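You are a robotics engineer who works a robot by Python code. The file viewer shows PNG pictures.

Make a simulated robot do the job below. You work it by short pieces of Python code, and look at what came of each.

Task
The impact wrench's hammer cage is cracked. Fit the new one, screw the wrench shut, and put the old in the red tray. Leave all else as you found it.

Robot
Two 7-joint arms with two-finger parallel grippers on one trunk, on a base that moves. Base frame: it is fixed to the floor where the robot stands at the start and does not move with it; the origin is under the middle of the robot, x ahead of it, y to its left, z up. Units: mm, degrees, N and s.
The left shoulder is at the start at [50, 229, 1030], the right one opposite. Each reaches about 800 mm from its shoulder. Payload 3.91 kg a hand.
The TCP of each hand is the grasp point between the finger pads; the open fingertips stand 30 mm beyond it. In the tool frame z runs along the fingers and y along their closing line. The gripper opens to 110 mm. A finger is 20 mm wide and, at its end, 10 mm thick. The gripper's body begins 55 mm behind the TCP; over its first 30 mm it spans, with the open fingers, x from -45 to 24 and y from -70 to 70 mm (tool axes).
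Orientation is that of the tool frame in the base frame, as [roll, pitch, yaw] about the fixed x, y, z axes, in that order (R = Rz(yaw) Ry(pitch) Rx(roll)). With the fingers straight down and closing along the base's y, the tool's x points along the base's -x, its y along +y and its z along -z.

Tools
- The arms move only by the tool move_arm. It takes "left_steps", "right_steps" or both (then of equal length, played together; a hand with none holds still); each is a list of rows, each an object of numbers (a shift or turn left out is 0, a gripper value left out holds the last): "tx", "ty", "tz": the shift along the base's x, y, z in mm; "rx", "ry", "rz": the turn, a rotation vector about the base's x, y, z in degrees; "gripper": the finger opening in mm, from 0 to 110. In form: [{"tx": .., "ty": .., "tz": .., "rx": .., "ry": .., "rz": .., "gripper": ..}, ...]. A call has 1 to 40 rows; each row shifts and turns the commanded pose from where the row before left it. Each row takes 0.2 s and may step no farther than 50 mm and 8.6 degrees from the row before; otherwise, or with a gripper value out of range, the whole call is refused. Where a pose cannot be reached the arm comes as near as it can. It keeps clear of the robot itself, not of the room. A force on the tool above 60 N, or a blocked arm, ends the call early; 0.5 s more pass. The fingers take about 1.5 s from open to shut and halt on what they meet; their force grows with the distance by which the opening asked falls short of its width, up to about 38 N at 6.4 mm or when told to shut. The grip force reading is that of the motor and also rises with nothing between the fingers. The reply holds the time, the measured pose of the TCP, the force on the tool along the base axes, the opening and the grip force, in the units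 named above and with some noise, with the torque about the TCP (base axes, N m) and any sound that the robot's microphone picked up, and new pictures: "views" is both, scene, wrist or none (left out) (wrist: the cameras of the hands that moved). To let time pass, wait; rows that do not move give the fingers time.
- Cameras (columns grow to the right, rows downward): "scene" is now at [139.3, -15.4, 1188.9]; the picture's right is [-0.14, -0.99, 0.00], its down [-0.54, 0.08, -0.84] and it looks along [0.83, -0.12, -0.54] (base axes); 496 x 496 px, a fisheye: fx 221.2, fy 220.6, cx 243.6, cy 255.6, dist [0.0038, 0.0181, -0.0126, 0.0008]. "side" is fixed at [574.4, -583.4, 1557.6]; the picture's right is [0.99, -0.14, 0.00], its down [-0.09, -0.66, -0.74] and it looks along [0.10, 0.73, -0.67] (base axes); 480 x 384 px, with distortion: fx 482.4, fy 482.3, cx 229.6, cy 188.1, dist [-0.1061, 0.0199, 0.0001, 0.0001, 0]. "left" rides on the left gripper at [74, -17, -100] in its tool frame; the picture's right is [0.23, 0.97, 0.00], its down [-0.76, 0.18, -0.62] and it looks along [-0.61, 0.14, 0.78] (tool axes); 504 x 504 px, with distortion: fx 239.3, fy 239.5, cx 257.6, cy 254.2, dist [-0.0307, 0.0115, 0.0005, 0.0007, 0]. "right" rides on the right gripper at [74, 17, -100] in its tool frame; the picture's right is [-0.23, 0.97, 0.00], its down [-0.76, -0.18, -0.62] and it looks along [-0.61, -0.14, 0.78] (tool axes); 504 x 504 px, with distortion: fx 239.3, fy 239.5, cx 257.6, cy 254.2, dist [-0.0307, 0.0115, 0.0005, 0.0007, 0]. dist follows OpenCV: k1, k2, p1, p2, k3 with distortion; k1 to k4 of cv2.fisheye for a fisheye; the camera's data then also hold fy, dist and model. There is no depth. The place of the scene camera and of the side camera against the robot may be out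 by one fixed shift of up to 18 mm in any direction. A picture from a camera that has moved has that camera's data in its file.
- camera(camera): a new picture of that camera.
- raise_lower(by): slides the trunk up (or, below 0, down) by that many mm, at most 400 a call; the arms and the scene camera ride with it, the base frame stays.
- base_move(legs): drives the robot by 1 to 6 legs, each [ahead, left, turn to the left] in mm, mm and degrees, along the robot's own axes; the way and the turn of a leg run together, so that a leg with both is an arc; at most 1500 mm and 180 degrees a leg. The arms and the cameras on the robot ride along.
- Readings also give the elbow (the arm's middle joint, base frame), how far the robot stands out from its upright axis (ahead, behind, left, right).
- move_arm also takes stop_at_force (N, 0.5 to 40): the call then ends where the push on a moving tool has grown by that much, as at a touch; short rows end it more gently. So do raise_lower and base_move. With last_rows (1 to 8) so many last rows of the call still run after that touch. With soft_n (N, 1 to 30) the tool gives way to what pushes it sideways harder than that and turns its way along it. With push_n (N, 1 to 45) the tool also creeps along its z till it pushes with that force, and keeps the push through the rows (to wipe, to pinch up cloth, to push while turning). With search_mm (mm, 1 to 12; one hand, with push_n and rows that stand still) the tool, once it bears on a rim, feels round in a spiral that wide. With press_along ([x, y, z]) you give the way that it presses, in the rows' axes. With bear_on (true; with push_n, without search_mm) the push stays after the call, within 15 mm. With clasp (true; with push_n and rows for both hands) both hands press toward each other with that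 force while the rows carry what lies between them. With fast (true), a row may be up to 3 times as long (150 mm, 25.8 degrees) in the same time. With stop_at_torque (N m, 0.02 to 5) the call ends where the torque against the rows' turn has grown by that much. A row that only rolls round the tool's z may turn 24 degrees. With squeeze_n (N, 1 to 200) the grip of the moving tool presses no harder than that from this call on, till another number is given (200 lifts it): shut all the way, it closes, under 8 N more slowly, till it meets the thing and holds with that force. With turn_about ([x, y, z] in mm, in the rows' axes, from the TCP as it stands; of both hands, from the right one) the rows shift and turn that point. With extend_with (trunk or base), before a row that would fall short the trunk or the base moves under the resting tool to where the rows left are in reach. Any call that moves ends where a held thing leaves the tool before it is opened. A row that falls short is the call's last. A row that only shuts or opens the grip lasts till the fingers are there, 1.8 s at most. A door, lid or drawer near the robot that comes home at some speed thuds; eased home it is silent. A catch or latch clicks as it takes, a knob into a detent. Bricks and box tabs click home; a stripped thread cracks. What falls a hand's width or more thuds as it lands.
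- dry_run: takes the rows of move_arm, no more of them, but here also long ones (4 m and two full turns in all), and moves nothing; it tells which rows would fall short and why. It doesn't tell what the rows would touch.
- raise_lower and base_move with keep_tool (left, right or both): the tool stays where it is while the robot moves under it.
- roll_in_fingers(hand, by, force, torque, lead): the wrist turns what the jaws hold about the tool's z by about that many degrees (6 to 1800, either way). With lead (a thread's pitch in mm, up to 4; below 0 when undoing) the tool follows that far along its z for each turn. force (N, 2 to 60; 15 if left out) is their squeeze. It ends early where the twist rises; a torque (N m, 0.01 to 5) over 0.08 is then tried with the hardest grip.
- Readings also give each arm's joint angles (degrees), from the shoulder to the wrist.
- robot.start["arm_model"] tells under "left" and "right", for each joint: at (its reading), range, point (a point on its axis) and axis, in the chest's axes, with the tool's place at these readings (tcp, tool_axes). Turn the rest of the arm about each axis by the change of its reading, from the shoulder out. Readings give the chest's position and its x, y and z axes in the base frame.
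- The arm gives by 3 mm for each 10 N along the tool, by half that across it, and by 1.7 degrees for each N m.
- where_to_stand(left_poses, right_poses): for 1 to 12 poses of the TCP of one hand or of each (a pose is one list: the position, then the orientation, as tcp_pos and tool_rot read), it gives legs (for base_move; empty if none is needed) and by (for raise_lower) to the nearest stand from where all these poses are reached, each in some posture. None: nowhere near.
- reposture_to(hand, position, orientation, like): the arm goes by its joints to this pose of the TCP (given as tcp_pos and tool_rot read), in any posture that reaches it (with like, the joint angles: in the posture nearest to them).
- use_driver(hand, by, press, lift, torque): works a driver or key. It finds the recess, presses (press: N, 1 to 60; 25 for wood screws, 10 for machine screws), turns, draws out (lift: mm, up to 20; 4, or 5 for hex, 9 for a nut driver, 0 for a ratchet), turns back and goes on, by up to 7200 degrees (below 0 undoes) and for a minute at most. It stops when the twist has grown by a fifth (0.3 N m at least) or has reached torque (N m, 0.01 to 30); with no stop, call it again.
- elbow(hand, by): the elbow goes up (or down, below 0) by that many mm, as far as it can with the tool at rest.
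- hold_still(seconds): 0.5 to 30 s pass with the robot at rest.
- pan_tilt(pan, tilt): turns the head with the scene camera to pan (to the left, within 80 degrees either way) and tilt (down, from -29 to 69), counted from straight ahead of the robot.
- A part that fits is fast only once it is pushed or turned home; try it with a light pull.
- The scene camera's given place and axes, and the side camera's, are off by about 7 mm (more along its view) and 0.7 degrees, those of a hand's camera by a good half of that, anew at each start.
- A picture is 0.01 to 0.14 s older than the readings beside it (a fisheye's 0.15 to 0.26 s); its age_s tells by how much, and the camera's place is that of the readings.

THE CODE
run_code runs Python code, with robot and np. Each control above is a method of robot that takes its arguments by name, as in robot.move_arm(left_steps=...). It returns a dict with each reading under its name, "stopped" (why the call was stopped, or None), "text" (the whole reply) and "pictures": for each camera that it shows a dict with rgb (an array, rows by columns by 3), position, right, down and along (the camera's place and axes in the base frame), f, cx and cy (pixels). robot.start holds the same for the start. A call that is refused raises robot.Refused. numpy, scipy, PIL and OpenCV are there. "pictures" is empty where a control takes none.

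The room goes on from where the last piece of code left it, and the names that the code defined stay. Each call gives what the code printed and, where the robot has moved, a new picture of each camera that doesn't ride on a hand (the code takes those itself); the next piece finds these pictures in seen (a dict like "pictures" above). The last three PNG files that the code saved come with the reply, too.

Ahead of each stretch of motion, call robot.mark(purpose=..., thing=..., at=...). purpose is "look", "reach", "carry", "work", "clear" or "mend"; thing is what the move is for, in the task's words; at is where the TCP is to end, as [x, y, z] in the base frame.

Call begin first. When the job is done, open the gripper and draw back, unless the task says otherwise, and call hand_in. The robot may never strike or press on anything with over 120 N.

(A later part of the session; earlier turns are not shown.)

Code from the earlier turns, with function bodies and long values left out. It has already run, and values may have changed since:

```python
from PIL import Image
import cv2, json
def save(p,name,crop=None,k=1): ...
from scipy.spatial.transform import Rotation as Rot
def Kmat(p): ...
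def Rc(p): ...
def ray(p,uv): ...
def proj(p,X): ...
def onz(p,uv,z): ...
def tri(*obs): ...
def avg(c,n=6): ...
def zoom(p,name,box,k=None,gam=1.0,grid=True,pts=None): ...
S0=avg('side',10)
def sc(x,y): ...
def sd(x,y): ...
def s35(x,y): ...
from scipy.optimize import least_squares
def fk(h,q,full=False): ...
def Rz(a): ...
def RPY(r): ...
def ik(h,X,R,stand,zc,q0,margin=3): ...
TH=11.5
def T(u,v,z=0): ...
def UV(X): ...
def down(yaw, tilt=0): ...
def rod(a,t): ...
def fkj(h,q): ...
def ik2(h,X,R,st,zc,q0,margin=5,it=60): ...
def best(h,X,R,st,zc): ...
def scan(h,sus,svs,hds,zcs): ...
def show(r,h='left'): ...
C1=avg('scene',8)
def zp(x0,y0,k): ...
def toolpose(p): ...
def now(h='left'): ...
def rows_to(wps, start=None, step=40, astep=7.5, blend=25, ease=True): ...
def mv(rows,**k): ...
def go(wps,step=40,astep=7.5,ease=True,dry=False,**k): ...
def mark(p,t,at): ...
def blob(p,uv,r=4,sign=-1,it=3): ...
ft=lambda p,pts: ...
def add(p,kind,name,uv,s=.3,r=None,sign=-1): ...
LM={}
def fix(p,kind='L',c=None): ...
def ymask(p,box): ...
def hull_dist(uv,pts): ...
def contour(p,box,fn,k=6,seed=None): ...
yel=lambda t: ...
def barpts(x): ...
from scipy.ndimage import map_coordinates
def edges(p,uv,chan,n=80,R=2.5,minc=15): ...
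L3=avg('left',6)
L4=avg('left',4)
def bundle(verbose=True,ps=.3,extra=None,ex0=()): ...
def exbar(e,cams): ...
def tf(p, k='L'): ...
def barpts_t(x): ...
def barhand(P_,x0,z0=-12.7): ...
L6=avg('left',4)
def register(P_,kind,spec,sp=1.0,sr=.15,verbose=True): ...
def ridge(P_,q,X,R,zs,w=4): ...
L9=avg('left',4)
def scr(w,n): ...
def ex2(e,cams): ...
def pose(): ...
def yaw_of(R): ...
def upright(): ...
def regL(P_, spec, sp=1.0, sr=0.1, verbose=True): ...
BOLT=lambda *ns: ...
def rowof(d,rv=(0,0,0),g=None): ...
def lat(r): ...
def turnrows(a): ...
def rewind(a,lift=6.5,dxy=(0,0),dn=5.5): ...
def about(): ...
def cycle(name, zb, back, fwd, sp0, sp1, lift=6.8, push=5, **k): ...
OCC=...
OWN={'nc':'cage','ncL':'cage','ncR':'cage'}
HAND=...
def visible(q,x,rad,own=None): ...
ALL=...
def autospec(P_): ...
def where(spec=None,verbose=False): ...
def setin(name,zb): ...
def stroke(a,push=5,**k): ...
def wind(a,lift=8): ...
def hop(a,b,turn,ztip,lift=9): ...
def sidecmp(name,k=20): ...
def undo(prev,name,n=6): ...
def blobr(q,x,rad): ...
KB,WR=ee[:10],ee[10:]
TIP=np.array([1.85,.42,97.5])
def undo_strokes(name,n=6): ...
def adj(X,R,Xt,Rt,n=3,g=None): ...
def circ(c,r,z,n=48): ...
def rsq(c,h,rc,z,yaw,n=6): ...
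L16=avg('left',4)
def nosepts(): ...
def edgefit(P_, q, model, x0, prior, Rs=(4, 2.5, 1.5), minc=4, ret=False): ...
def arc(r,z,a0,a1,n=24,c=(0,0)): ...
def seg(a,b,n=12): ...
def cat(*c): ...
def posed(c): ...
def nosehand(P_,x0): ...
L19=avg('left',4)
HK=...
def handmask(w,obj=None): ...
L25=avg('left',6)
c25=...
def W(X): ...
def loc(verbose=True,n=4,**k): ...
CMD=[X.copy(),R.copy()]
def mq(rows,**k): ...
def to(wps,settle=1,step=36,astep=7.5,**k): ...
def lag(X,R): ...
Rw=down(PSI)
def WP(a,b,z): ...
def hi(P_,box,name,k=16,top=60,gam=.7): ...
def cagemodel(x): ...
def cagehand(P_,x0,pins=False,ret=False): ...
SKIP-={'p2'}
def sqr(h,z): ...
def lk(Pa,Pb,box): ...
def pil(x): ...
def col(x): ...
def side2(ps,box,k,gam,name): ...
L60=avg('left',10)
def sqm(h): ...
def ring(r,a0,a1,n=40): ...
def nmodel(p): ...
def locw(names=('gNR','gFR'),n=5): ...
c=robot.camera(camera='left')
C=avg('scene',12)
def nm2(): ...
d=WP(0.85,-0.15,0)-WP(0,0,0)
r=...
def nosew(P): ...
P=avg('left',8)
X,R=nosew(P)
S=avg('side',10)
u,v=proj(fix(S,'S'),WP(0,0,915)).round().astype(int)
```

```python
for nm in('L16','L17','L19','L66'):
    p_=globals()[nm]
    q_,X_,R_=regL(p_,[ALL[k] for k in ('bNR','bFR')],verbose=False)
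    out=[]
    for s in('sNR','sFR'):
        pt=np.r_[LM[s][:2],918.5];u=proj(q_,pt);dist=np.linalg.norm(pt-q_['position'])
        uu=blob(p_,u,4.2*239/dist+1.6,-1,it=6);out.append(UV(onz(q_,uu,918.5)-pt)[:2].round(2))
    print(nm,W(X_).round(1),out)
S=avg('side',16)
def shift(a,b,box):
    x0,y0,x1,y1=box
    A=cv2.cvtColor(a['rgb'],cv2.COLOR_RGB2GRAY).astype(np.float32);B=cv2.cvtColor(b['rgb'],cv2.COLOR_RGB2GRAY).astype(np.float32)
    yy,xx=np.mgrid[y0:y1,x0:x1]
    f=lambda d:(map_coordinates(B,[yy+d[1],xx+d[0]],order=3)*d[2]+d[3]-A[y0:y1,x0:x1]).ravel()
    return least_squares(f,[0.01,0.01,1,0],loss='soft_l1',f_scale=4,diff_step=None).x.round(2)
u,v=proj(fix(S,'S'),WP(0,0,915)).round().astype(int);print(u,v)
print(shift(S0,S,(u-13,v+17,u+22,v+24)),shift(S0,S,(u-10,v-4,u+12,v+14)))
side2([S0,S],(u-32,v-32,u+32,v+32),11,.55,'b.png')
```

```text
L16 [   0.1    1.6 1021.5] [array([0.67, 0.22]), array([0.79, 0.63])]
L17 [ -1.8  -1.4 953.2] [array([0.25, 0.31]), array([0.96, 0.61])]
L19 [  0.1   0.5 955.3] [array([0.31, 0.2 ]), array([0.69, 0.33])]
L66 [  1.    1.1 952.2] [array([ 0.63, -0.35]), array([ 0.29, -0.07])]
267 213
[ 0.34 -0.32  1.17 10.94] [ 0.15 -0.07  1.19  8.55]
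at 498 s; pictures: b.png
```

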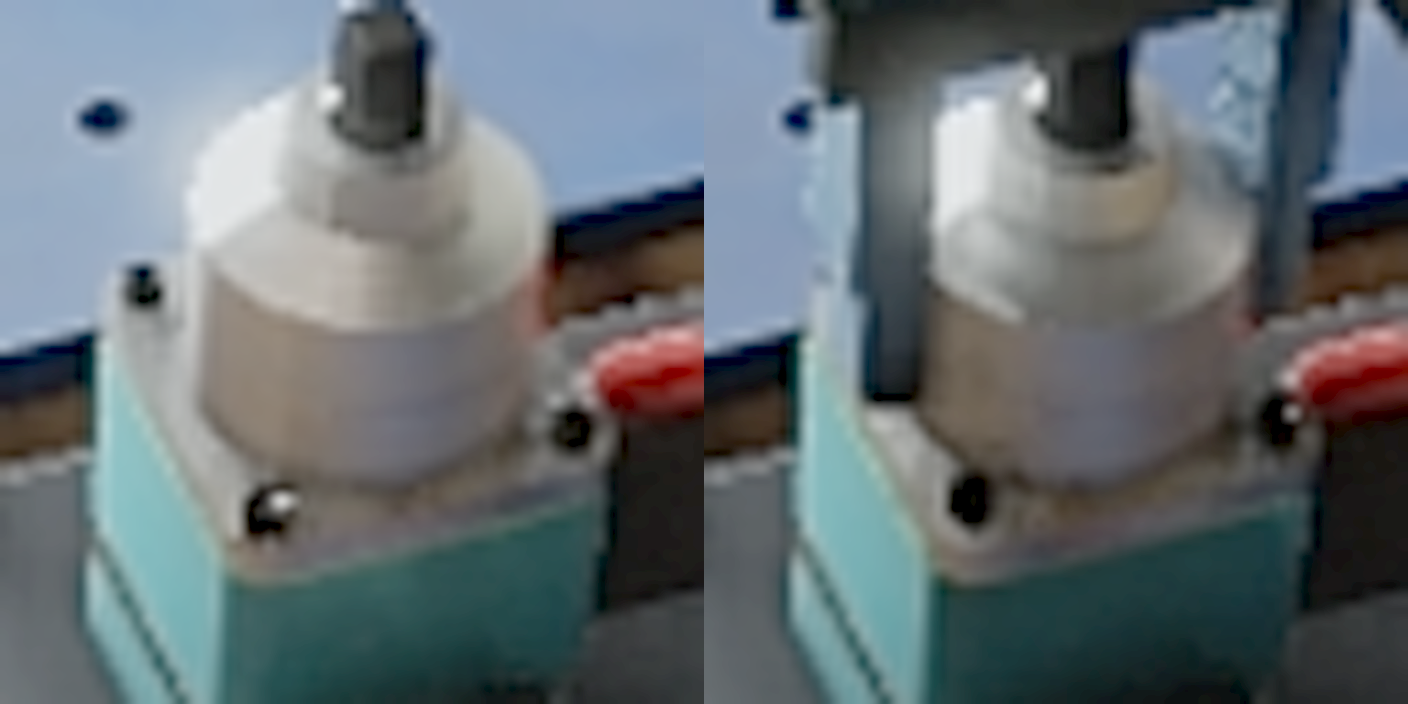

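```python
mark('clear','nose housing',WP(0.5,1,1028))
r=mq([dict(tz=1.2),dict(gripper=70)],squeeze_n=200);show(r)
r=to([(WP(0.5,1,1028),Rw,70)],settle=0);show(r)
handmask(70)
OCC.pop('newcage',None);OCC.pop('pinR',None);OCC.pop('pinL',None)
OCC['nose']=('cyl',WR[:2].copy(),29.5,905,950);OCC['cone']=('cyl',WR[:2].copy(),22,950,957);OCC['neck']=('cyl',WR[:2].copy(),15.8,950,972)
SKIP|={'gNR','gFR','gFL','gNL'}
P=avg('left',10);L67=P
side2([L16,P],(195,105,320,245),6,.65,'a.png')
S=avg('side',16);S67=S;C67=avg('scene',12)
u,v=proj(fix(S,'S'),WP(0,0,925)).round().astype(int)
side2([S0,S],(u-32,v-36,u+32,v+36),11,.55,'b.png')
u,v=proj(fix(S,'S'),T(955,-303,900)).round().astype(int)
side2([S0,S],(u-36,v-45,u+36,v+45),9,.7,'c.png')
print(OWN, {k:v[1:] for k,v in ALL.items()})
```

```text
stop: None | t 498.3 | pos [738.4, 39.9, 953.1] uv [ 731.5 -108.1  953.1] rot [-179.9, -0.1, -77.4] F [-0.5, -0.2, 0.2] Tq [-0.03, 0.0, 0.0] w 70.3 gf 0.2 q [81.1, 79.1, -81.6, 123.5, -91.6, 90.5, -27.6]
  > left joints allow a turn about the tool's z of: [140.0, -200.0]
stop: None | t 499.7 | pos [736.8, 43.0, 1029.0] uv [ 730.6 -104.8 1029. ] rot [-180.0, -0.2, -77.4] F [0.2, -0.3, -0.4] Tq [-0.03, 0.02, -0.01] w 70.3 gf 0.1 q [88.4, 78.0, -74.0, 122.4, -82.4, 102.2, -26.8]
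  > left joints allow a turn about the tool's z of: [140.0, -200.0]
{'nc': 'cage', 'ncL': 'cage', 'ncR': 'cage', 'gNR': 'body', 'gFR': 'body', 'gFL': 'body', 'gNL': 'body'} {'h1': (2.5, -1, 0.3), 'h2': (2.5, -1, 0.3), 'h3': (2.5, -1, 0.3), 'h4': (2.5, -1, 0.3), 'p1': (3.5, -1, 0.3), 'p2': (3.5, -1, 0.3), 'big': (10, -1, 0.4), 'nc': (9.5, -1, 0.5), 'ncL': (3.7, -1, 0.4), 'ncR': (3.7, -1, 0.4), 'bore': (2.3, -1, 0.5), 'sNR': (3.7, -1, 0.45), 'sFR': (3.7, -1, 0.45), 'sFL': (3.7, -1, 0.45), 'sNL': (3.7, -1, 0.45), 'bNL': (5.5, 1, 1.5), 'bNR': (5.5, 1, 1.5), 'bFL': (5.5, 1, 1.5), 'bFR': (5.5, 1, 1.5), 'rot': (5, -1, 0.3), 'v0': (6.5, -1, 0.4), 'v1': (6.5, -1, 0.4), 'v2': (6.5, -1, 0.4), 'v3': (6.5, -1, 0.4), 'gNR': (2.6, -1, 0.25), 'gFR': (2.6, -1, 0.25), 'gFL': (2.6, -1, 0.25), 'gNL': (2.6, -1, 0.25)}
at 500 s; pictures: scene, side, a.png, b.png, c.png
```

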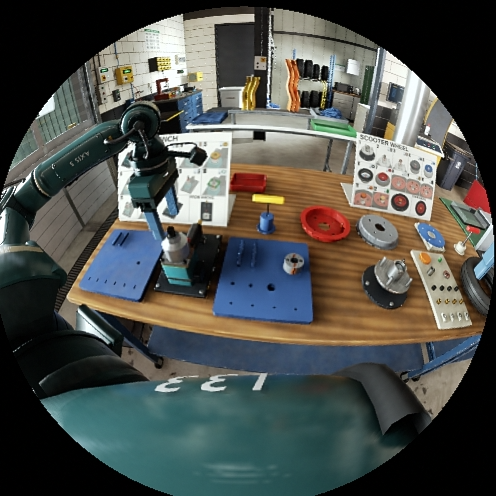

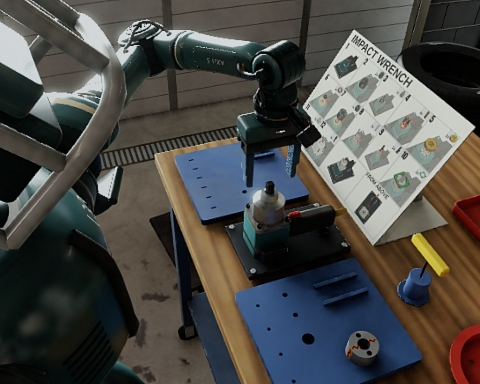

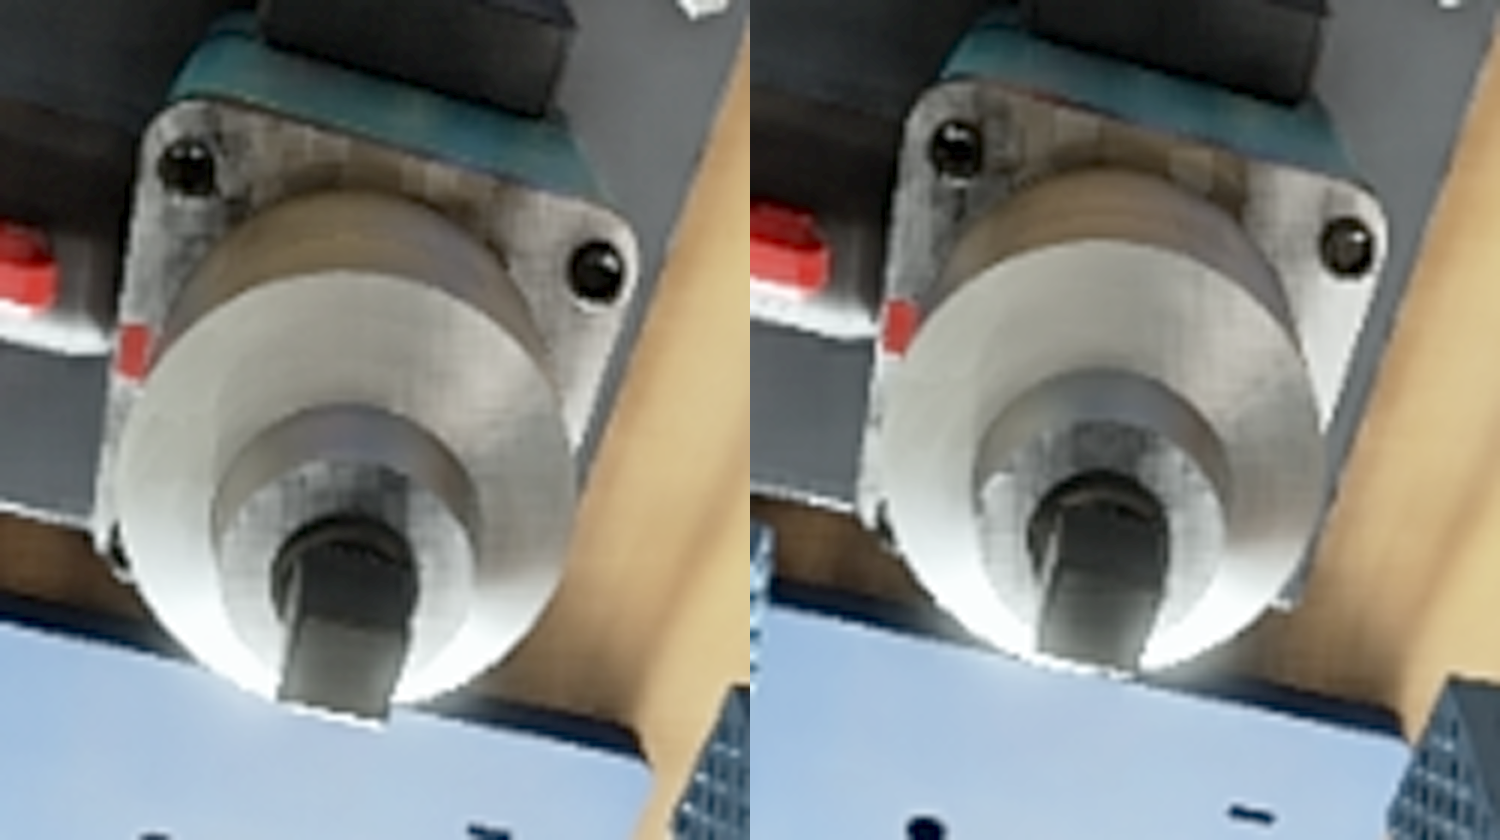

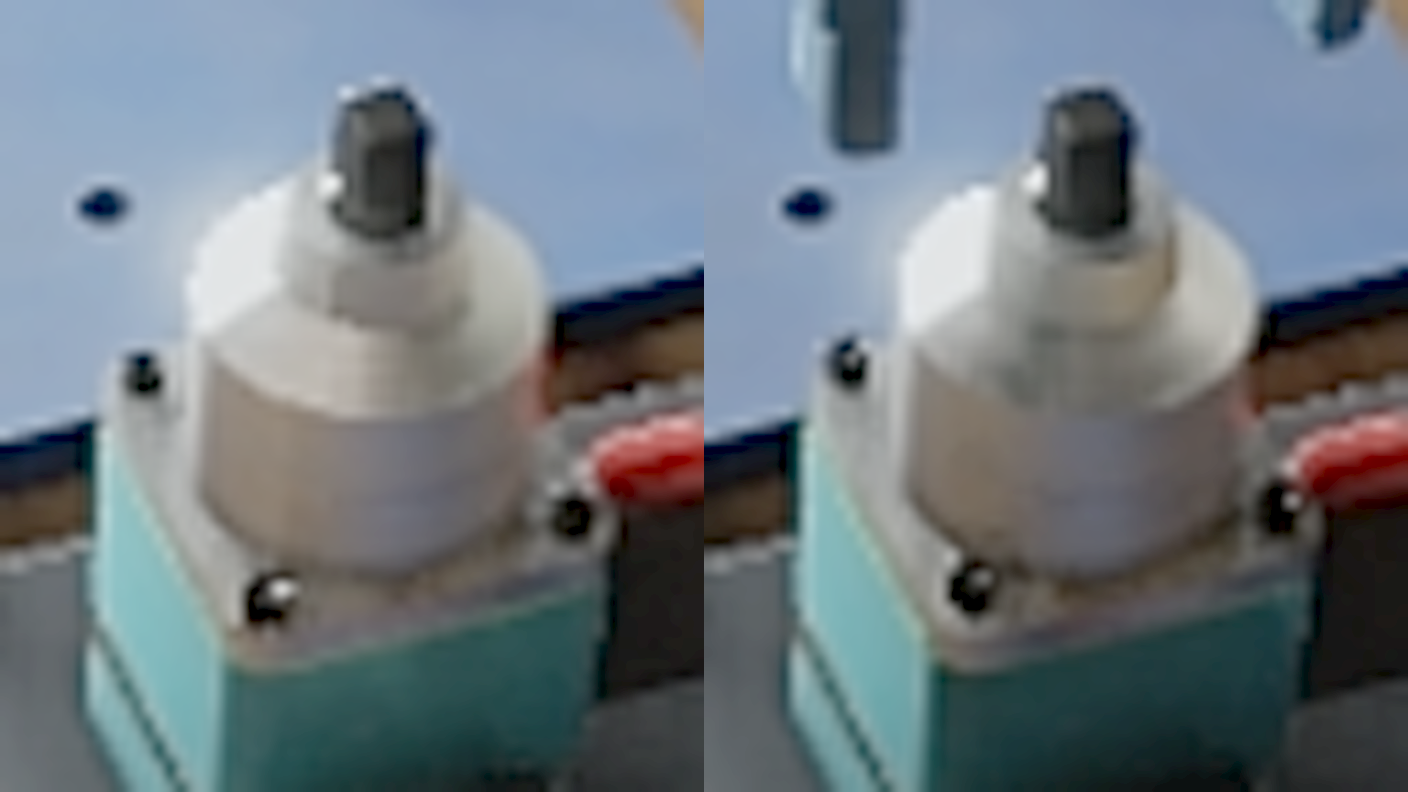

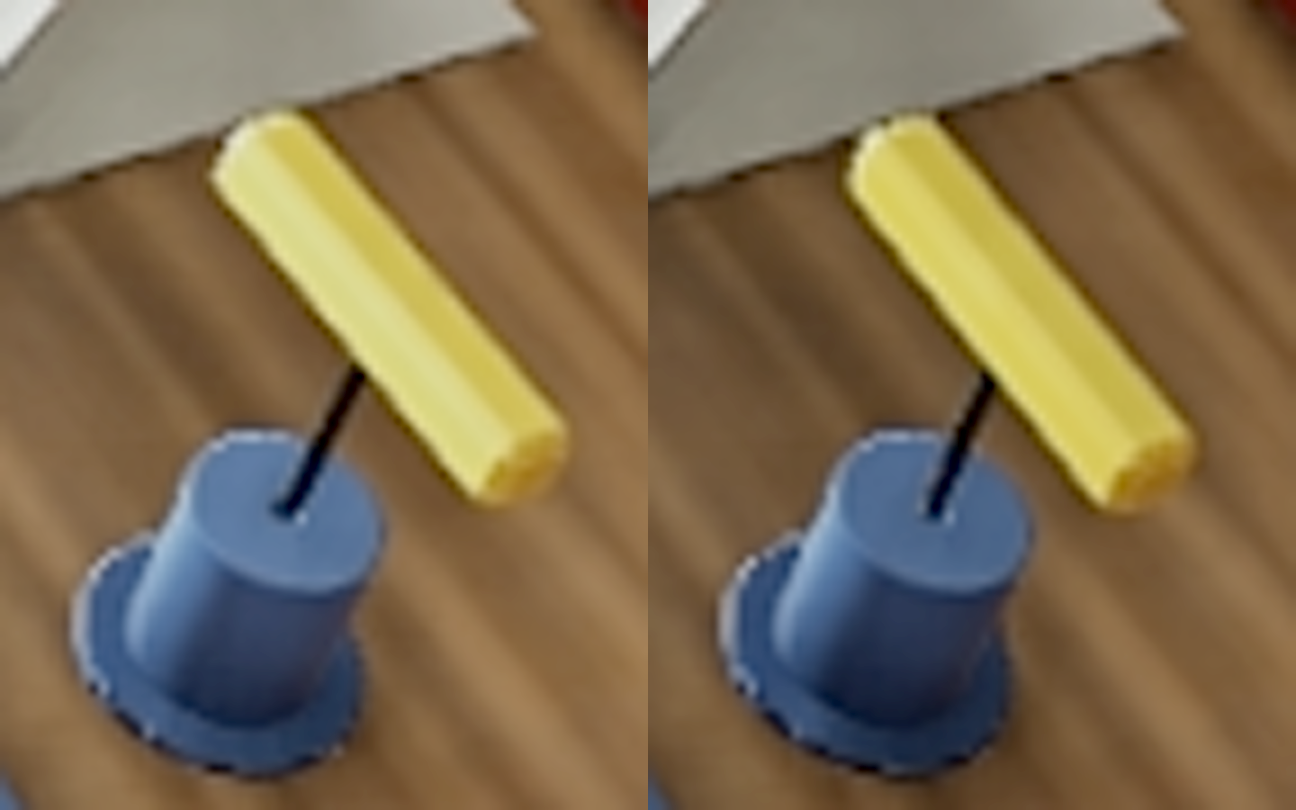

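```python
RK=down(TH+91)
mark('reach','hex key',T(953.8,-302.5,918))
r=to([(T(860,-245,1030),RK,50),(T(953.5,-302.5,1000),RK,42),(T(953.5,-302.5,970),RK,42)],settle=1);show(r)
handmask(42)
P,q,X,R=loc();L68=P;print(UV(X));lag(X,R)
for nm in('L3','L68','L4','L5','L6','L7'):
    p_=globals()[nm];X_,R_=toolpose(p_);z0=X_[2]-930.8 if nm in('L3','L68') else -12.7
    try:
        x,e=barhand(p_,[0.5,0.2,z0,0,0,0],z0=z0);print(nm,UV(X_).round(1),x.round(2),round(e,2),UV(X_+R_@x[:3]).round(1))
    except Exception as ex: print(nm,ex)
side2([L3,L68],(170,60,350,290),4,.7,'a.png')
```

```text
stop: None | t 502.2 | pos [993.1, -108.2, 970.1] uv [ 951.6 -304.   970.1] rot [-179.8, 0.1, -77.4] F [0.3, 0.3, 0.8] Tq [0.0, 0.05, -0.02] w 42.2 gf 0.1 q [87.9, 21.1, -81.9, 47.5, -96.6, 94.0, -45.9]
  > left joints allow a turn about the tool's z of: [120.0, -220.0]
regL [-0.53 -0.38 -0.45 -0.01 -0.04  0.01] {'h1': [-0.0, -0.2], 'h2': [-0.3, -0.1], 'p1': [0.0, -0.1], 'p2': [0.8, 1.0]}
[ 951.85 -303.36  971.13]
   true-cmd [-1.65 -0.86  1.14] [ 0.15 -0.21  0.11]
L3 [ 956.2 -303.6  971.7] [ 0.01 -0.28 40.78  0.37 -0.03 -0.16] 0.21 [ 956.5 -303.6  930.9]
L68 [ 952.4 -303.1  971.6] [-0.24  0.42 39.51  1.65 -0.04  1.28] 0.23 [ 952.2 -302.8  932.1]
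L4 [ 955.1 -302.8  917.9] [ -1.12  -1.65 -12.74   1.89  -0.02   0.1 ] 0.29 [ 956.7 -301.7  930.6]
L5 [ 954.5 -301.1  918.9] [  0.63  -1.25 -11.67  -4.71  -0.05   2.5 ] 0.94 [ 955.7 -301.7  930.6]
L6 [ 954.5 -301.   918.7] [  0.85   0.46 -12.72   1.32   0.05  -0.39] 0.4 [ 954.  -301.9  931.4]
L7 [ 955.2 -300.9  989.4] [  0.89   0.43 -12.72   1.44   0.05  -0.3 ] 0.33 [ 954.8 -301.8 1002.1]
at 502 s; pictures: scene, side, a.png
```

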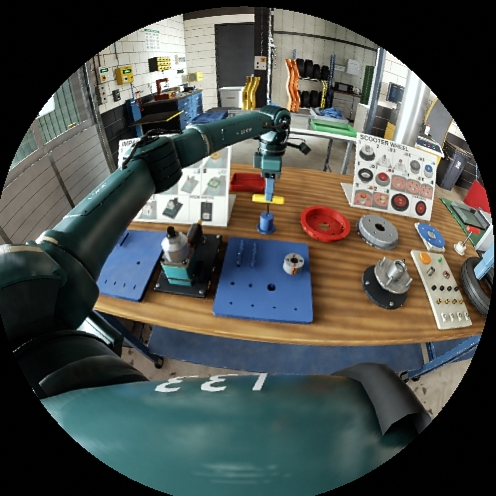

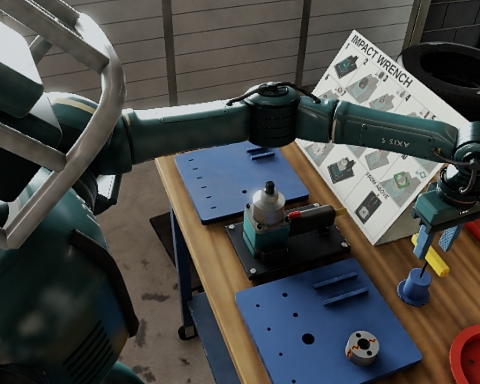

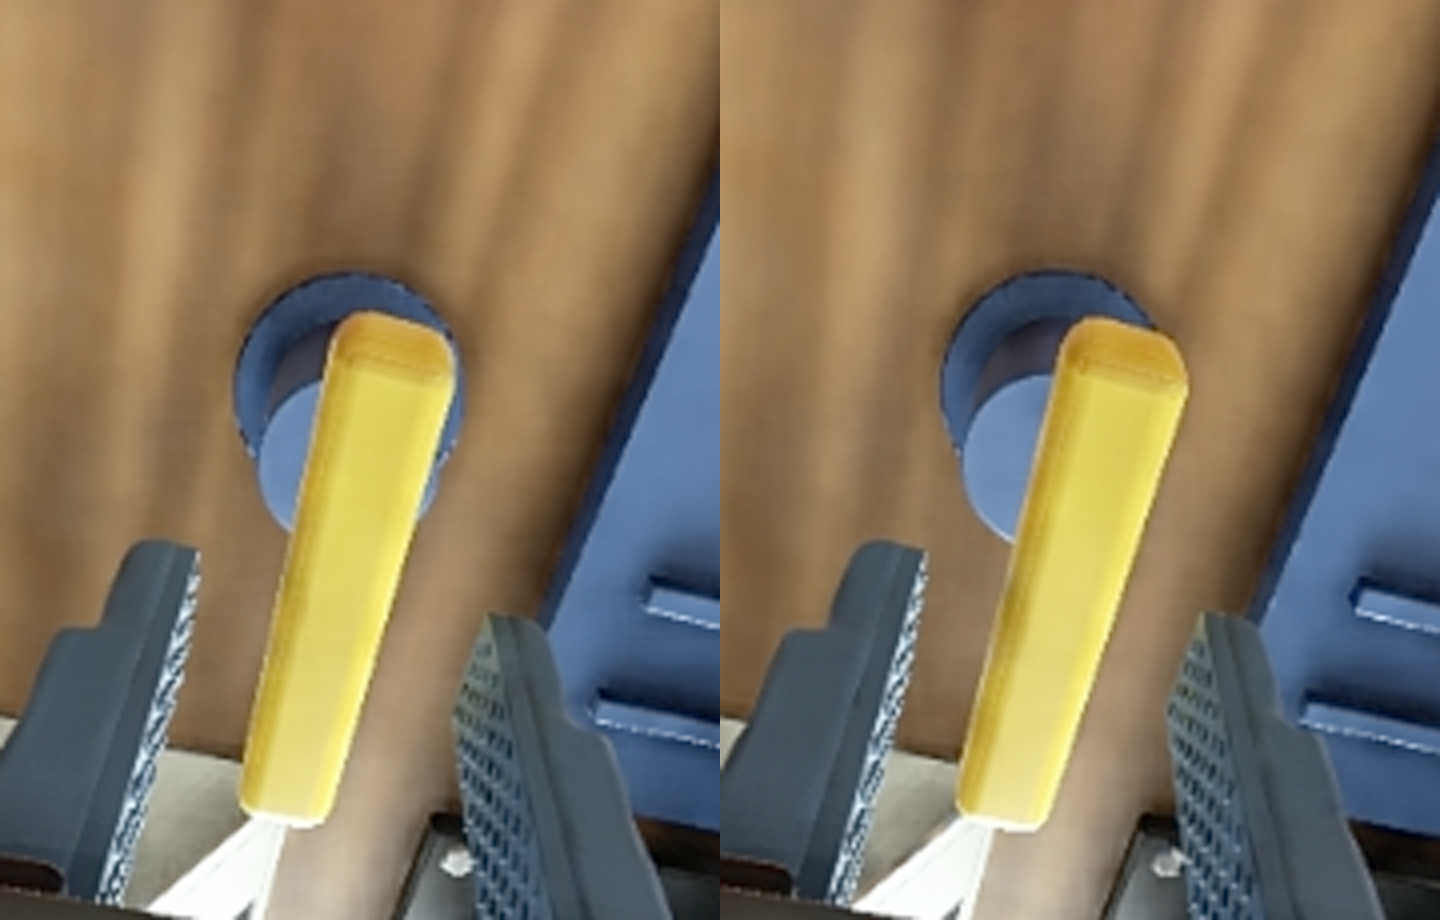

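```python
tgt=T(954.1,-302.9,918.2)
mark('reach','hex key',tgt)
d=tgt-X;d[:2]*=.75
r=to([(CMD[0]+d-[0,0,-1.0],RK,32)],settle=0,step=22);show(r)
P,q,X,R=loc();L69=P;print(UV(X));lag(X,R)
x,e=barhand(P,[0,1.5,X[2]-930.8,1.5,0,1],z0=X[2]-930.8);print(x,e,UV(X+R@x[:3]))
```

```text
stop: None | t 503.5 | pos [995.4, -104.7, 920.2] uv [ 954.5 -301.   920.2] rot [-179.8, 0.1, -77.4] F [0.1, 0.2, -0.2] Tq [-0.03, -0.01, -0.03] w 32.7 gf 0.1 q [83.4, 20.8, -83.0, 45.8, -97.9, 88.9, -47.2]
  > left joints allow a turn about the tool's z of: [120.0, -220.0]
regL [-0.55 -0.27  0.03 -0.03 -0.03 -0.01] {'h1': [-0.3, -0.3], 'p1': [-0.0, -0.1], 'p2': [0.7, 1.0]}
[ 955.71 -300.58  920.62]
   true-cmd [0.53 1.57 2.56] [ 0.11 -0.16  0.07]
[ -1.5    3.5  -10.24   2.26  -0.     0.89] 0.36978078067282655 [ 952.16 -299.16  930.86]
at 503 s; pictures: scene, side
```

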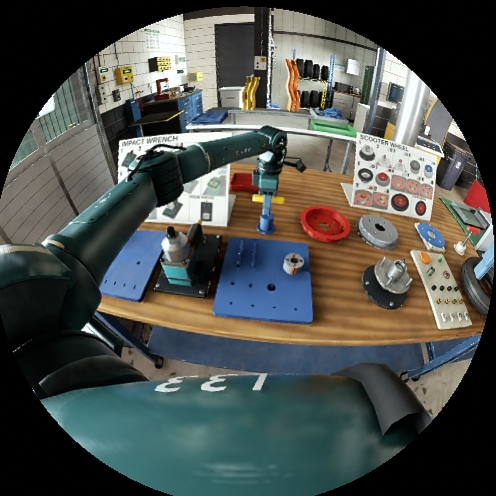

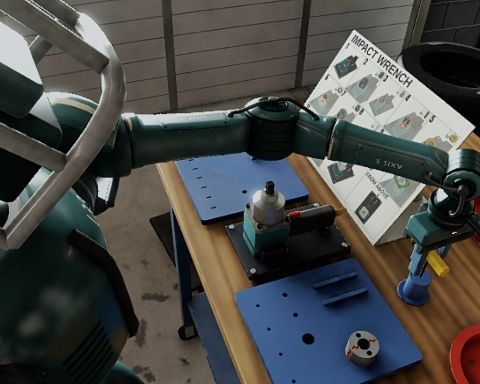

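```python
L69=avg('left',10)
side2([L4,L69],(150,60,370,300),3,.7,'a.png')
print(KB)
def holderfit(p_,x0=None):
    X_,R_=toolpose(p_);q_=tf(p_)
    c=np.linalg.solve(R_,T(954.1,-303,826)-X_)
    m=cat(arc(HB,0,-100,-25,24),arc(HB,0,45,100,18))
    x,info,E=edgefit(p_,q_,posed(m),np.r_[c,0,0,0],[5,5,2,.01,.01,.01],Rs=(3,2,1.5),ret=True);return x,info,E
for nm in('L4','L69'):
    p_=globals()[nm];q_=fix(p_)
    pts=np.vstack([circ(T(954.1,-303,0),r_,z_) for r_,z_ in((30,826),(20,869.5))])
    zoom(p_,nm+'.png',(190,90,330,230),k=6,gam=.7,pts=proj(q_,pts))
```

```text
[ 956.28 -302.9   931.75    0.1    -0.11    0.95   87.61   18.15   19.16
    5.4 ]
at 503 s; pictures: a.png, L4.png, L69.png
```

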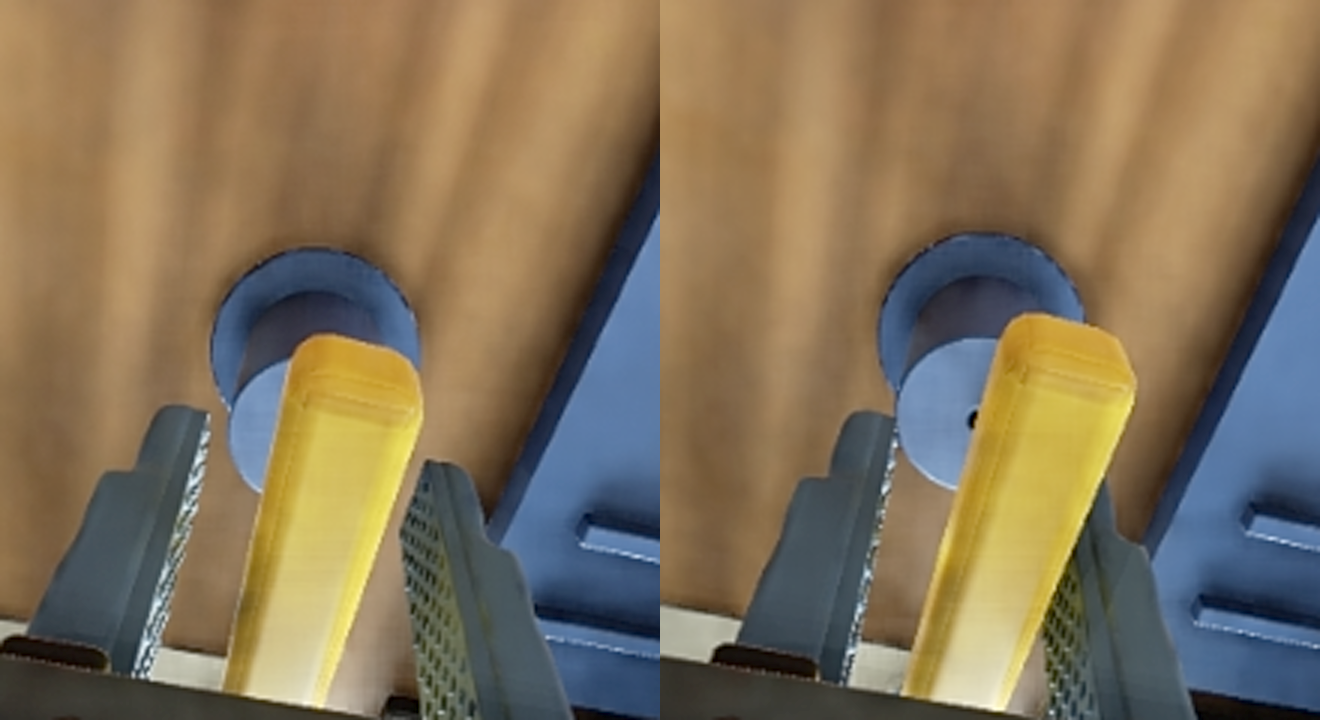

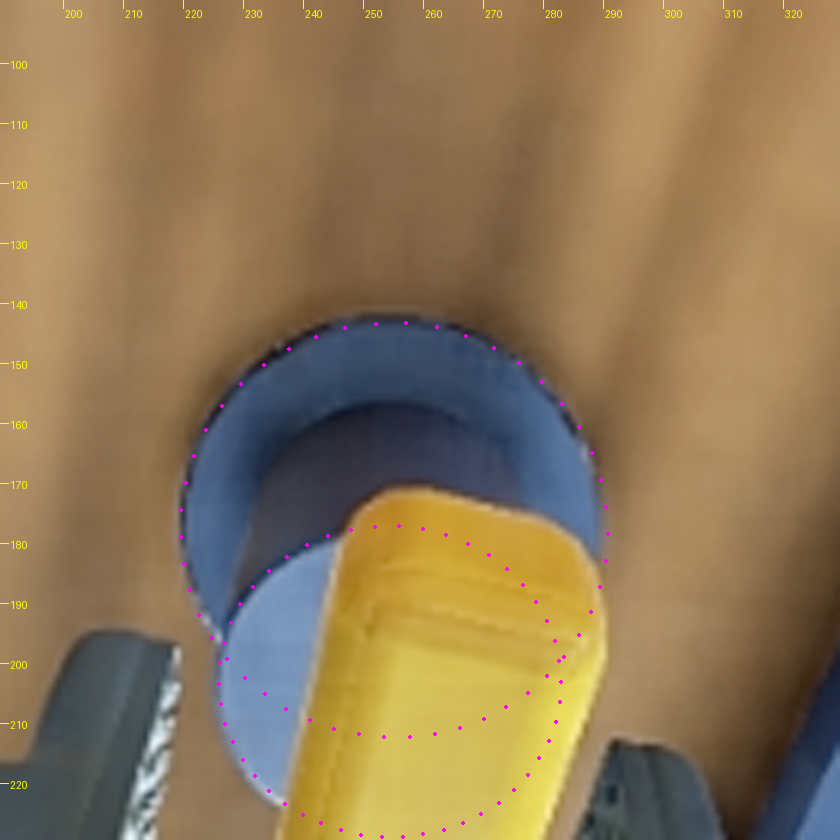

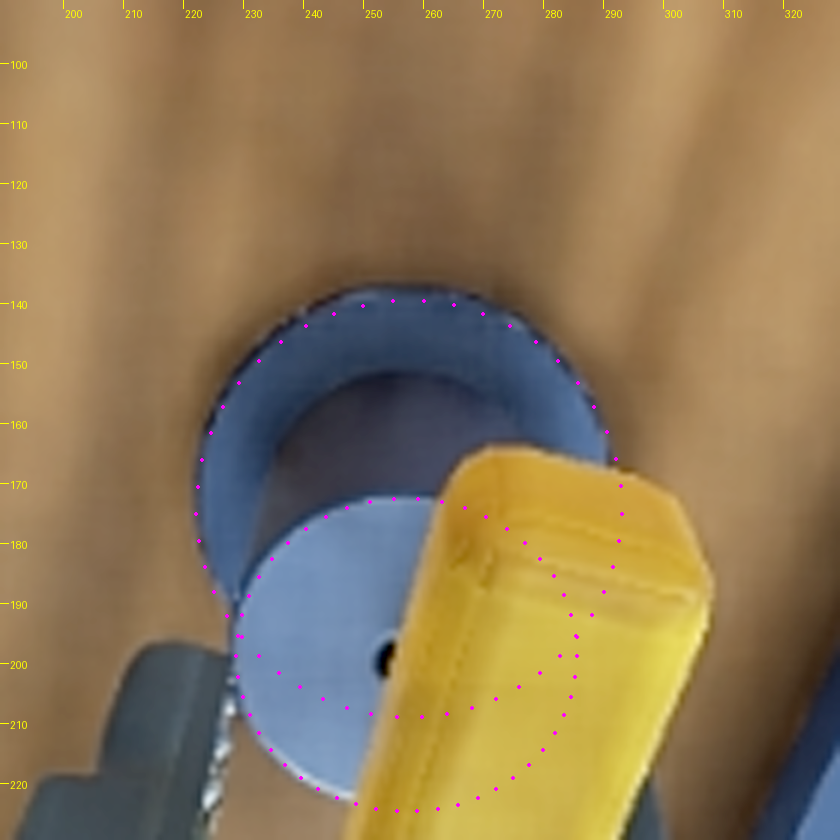

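```python
d=T(-.8,-.8,-1.2)
r=mq([dict(tx=d[0],ty=d[1],tz=d[2],gripper=24),dict(gripper=0),dict()],squeeze_n=200);show(r)
HAND[:]=HK
P,q,X,R=loc();L70=P;print(UV(X));lag(X,R)
for z0 in(-12.7,-11,X[2]-930.8):
    x,e=barhand(P,[0.8,0.4,z0,1.3,0,0],z0=z0);print(x,e,UV(X+R@x[:3]))
side2([L6,L70],(190,130,330,300),5,.7,'a.png')
```

```text
stop: None | t 504.4 | pos [994.9, -105.3, 919.0] uv [ 953.9 -301.5  919. ] rot [-179.7, 0.1, -77.4] F [0.3, 0.1, 2.6] Tq [0.0, -0.03, 0.0] w 17.2 gf 38.2 q [83.3, 20.7, -83.0, 46.0, -97.9, 88.8, -46.9]
  > left joints allow a turn about the tool's z of: [120.0, -220.0]
regL [-0.39 -0.9  -0.2  -0.04 -0.03  0.01] {'h1': [-0.2, -0.3], 'p1': [-0.1, -0.2], 'p2': [0.7, 0.8]}
[ 954.02 -301.36  920.41]
   true-cmd [-0.37  1.59  3.54] [ 0.11 -0.34  0.05]
[  2.71   0.08 -12.61  -0.53  -0.01  -0.52] 0.37178761643573205 [ 953.91 -304.08  933.02]
[  2.43   0.34 -11.01   1.38   0.02  -0.5 ] 0.35509326126991864 [ 953.66 -303.8   931.42]
[  2.25   0.47 -10.42   2.25   0.05  -0.59] 0.4159844904626563 [ 953.52 -303.63  930.82]
at 504 s; pictures: scene, side, a.png
```

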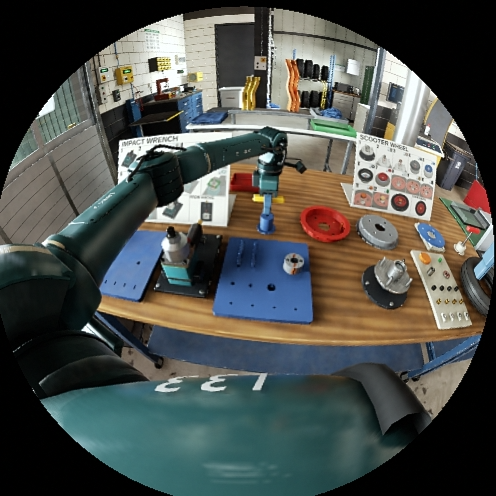

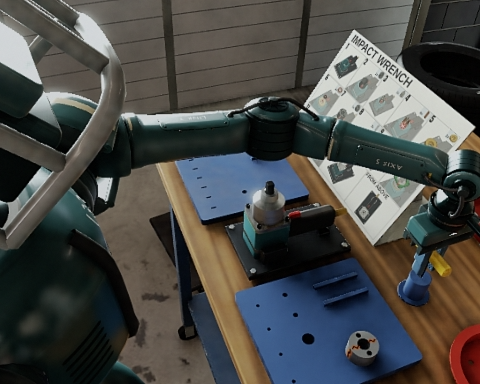

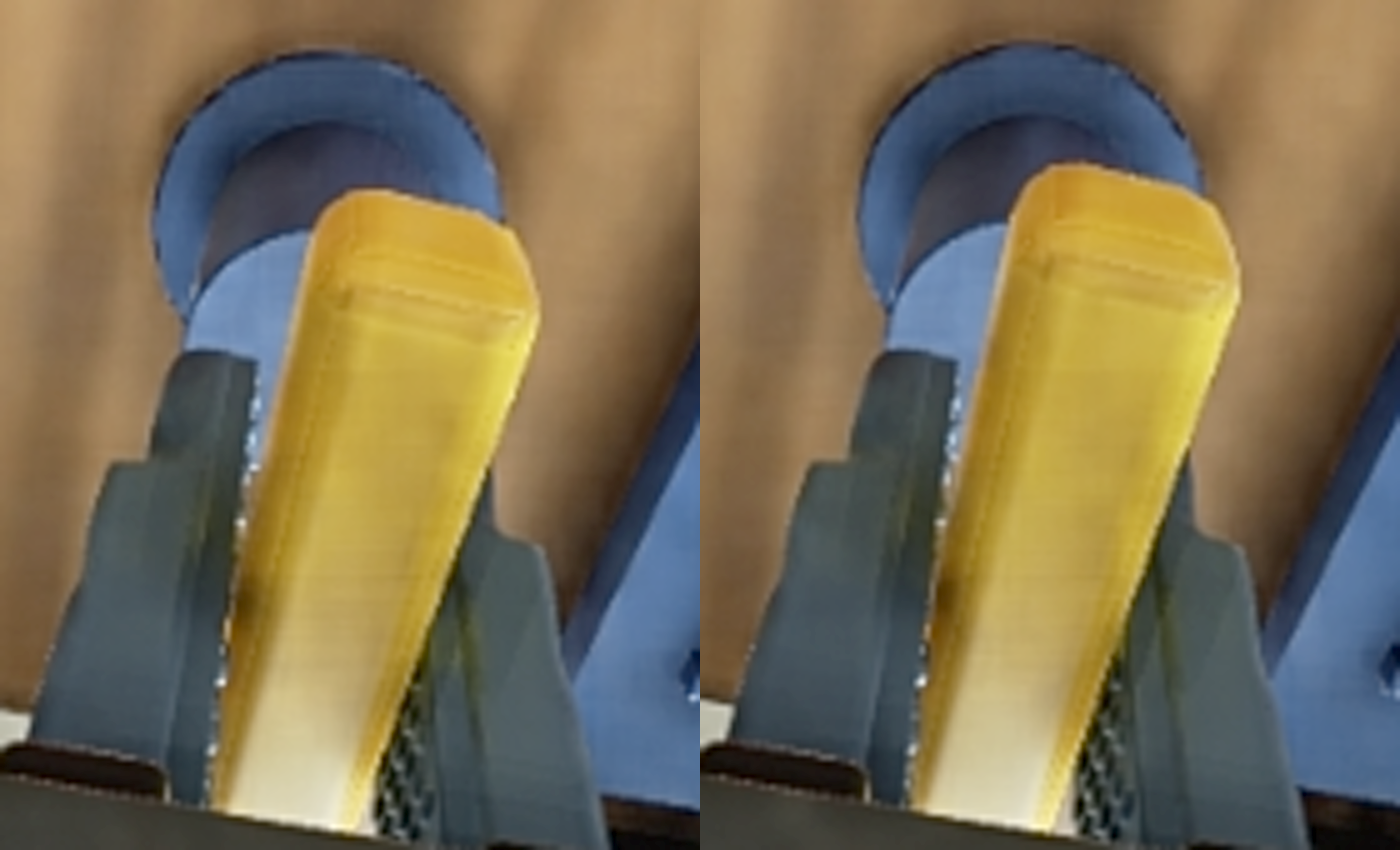

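```python
TIP0=TIP.copy()
tipw=T(954.1,-303,0);tt=np.linalg.solve(R,np.r_[tipw[:2],X[2]-99.2]-X);print('tip by bore',tt)
X6,R6=regL(L6,[ALL[k] for k in('h1','p1','p2')])[1:];print('old tip by bore',np.linalg.solve(R6,np.r_[tipw[:2],X6[2]-97.5]-X6),UV(X6))
TIP=np.array([2.4,0.42,99.2])
YS=266.0
RS=down(YS)
hov=np.r_[LM['sFR'][:2],923.5]-RS@TIP
mark('carry','hex key',hov)
p0_=CMD[0].copy()
wps=[(np.r_[p0_[:2],984],RK,None),(T(930,-285,1020),down(TH+91+25),None),(T(860,-225,1040),down(175),None),(T(785,-158,1040),down(245),None),(hov+[0,0,10],RS,None),(hov,RS,None)]
rows=rows_to(wps,start=(CMD[0],CMD[1]),step=30,astep=8);print(len(rows));print(robot.dry_run(left_steps=rows)['text'])
```

```text
tip by bore [ 1.7   0.55 99.2 ]
regL [-0.07 -0.91 -0.29 -0.   -0.01 -0.01] {'h1': [-1.7, 3.5], 'p1': [0.4, -0.1], 'p2': [0.1, -0.4]}
old tip by bore [ 1.16  0.29 97.5 ] [ 954.22 -301.9   918.43]
25
every row is in reach
at 504 s; pictures: scene, side
```

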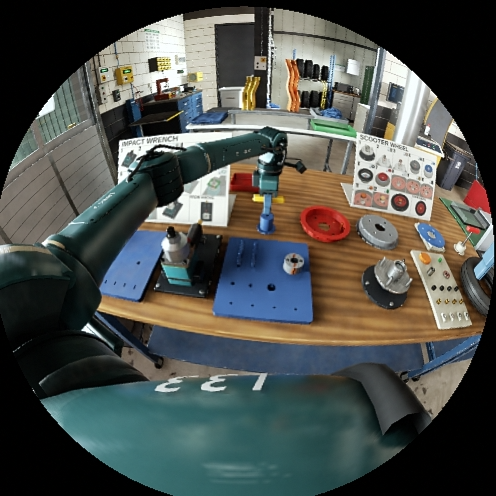

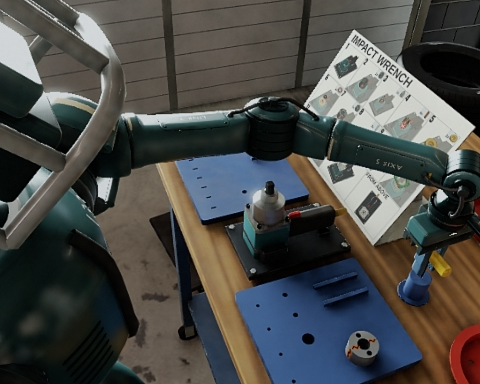

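```python
wps=[(np.r_[p0_[:2],1003],RK,None),(T(925,-280,1030),down(TH+91+28),None),(T(860,-225,1042),down(175),None),(T(785,-158,1042),down(245),None),(hov+[0,0,12],RS,None),(hov,RS,None)]
r=to(wps,settle=1,step=30,astep=8);show(r)
P=avg('left',8);L71=P
sp=autospec(P);print([s[0] for s in sp])
q,X,R=regL(P,sp);print(UV(X),'tip err',UV(X+R@TIP-LM['sFR']));lag(X,R)
Image.fromarray(P['rgb']).resize((1008,1008),Image.BICUBIC).save('a.png')
u,v=proj(q,X+R@TIP).round().astype(int)
side2([L9,P],(u-25,v-25,u+25,v+25),14,.6,'b.png')
S71=avg('side',16);C71=avg('scene',16)
```

```text
stop: None | t 509.8 | pos [768.4, 17.8, 1022.5] uv [ 756.5 -135.8 1022.5] rot [-179.8, 0.0, 86.1] F [1.0, -0.4, -0.3] Tq [-0.01, 0.02, 0.01] w 17.2 gf 38.2 q [88.3, 69.8, -75.3, 116.2, -84.5, 102.1, 138.4]
  > left joints allow a turn about the tool's z of: [310.0, -30.0]
['h1']
regL [-0.4   0.05  0.04  0.    0.01 -0.01] {'h1': [-0.0, -0.0]}
[ 757.23 -135.92 1023.11] tip err [-0.87  1.71  8.4 ]
   true-cmd [-0.46  1.65  0.41] [-0.01  0.23  0.13]
at 510 s; pictures: scene, side, a.png, b.png
```

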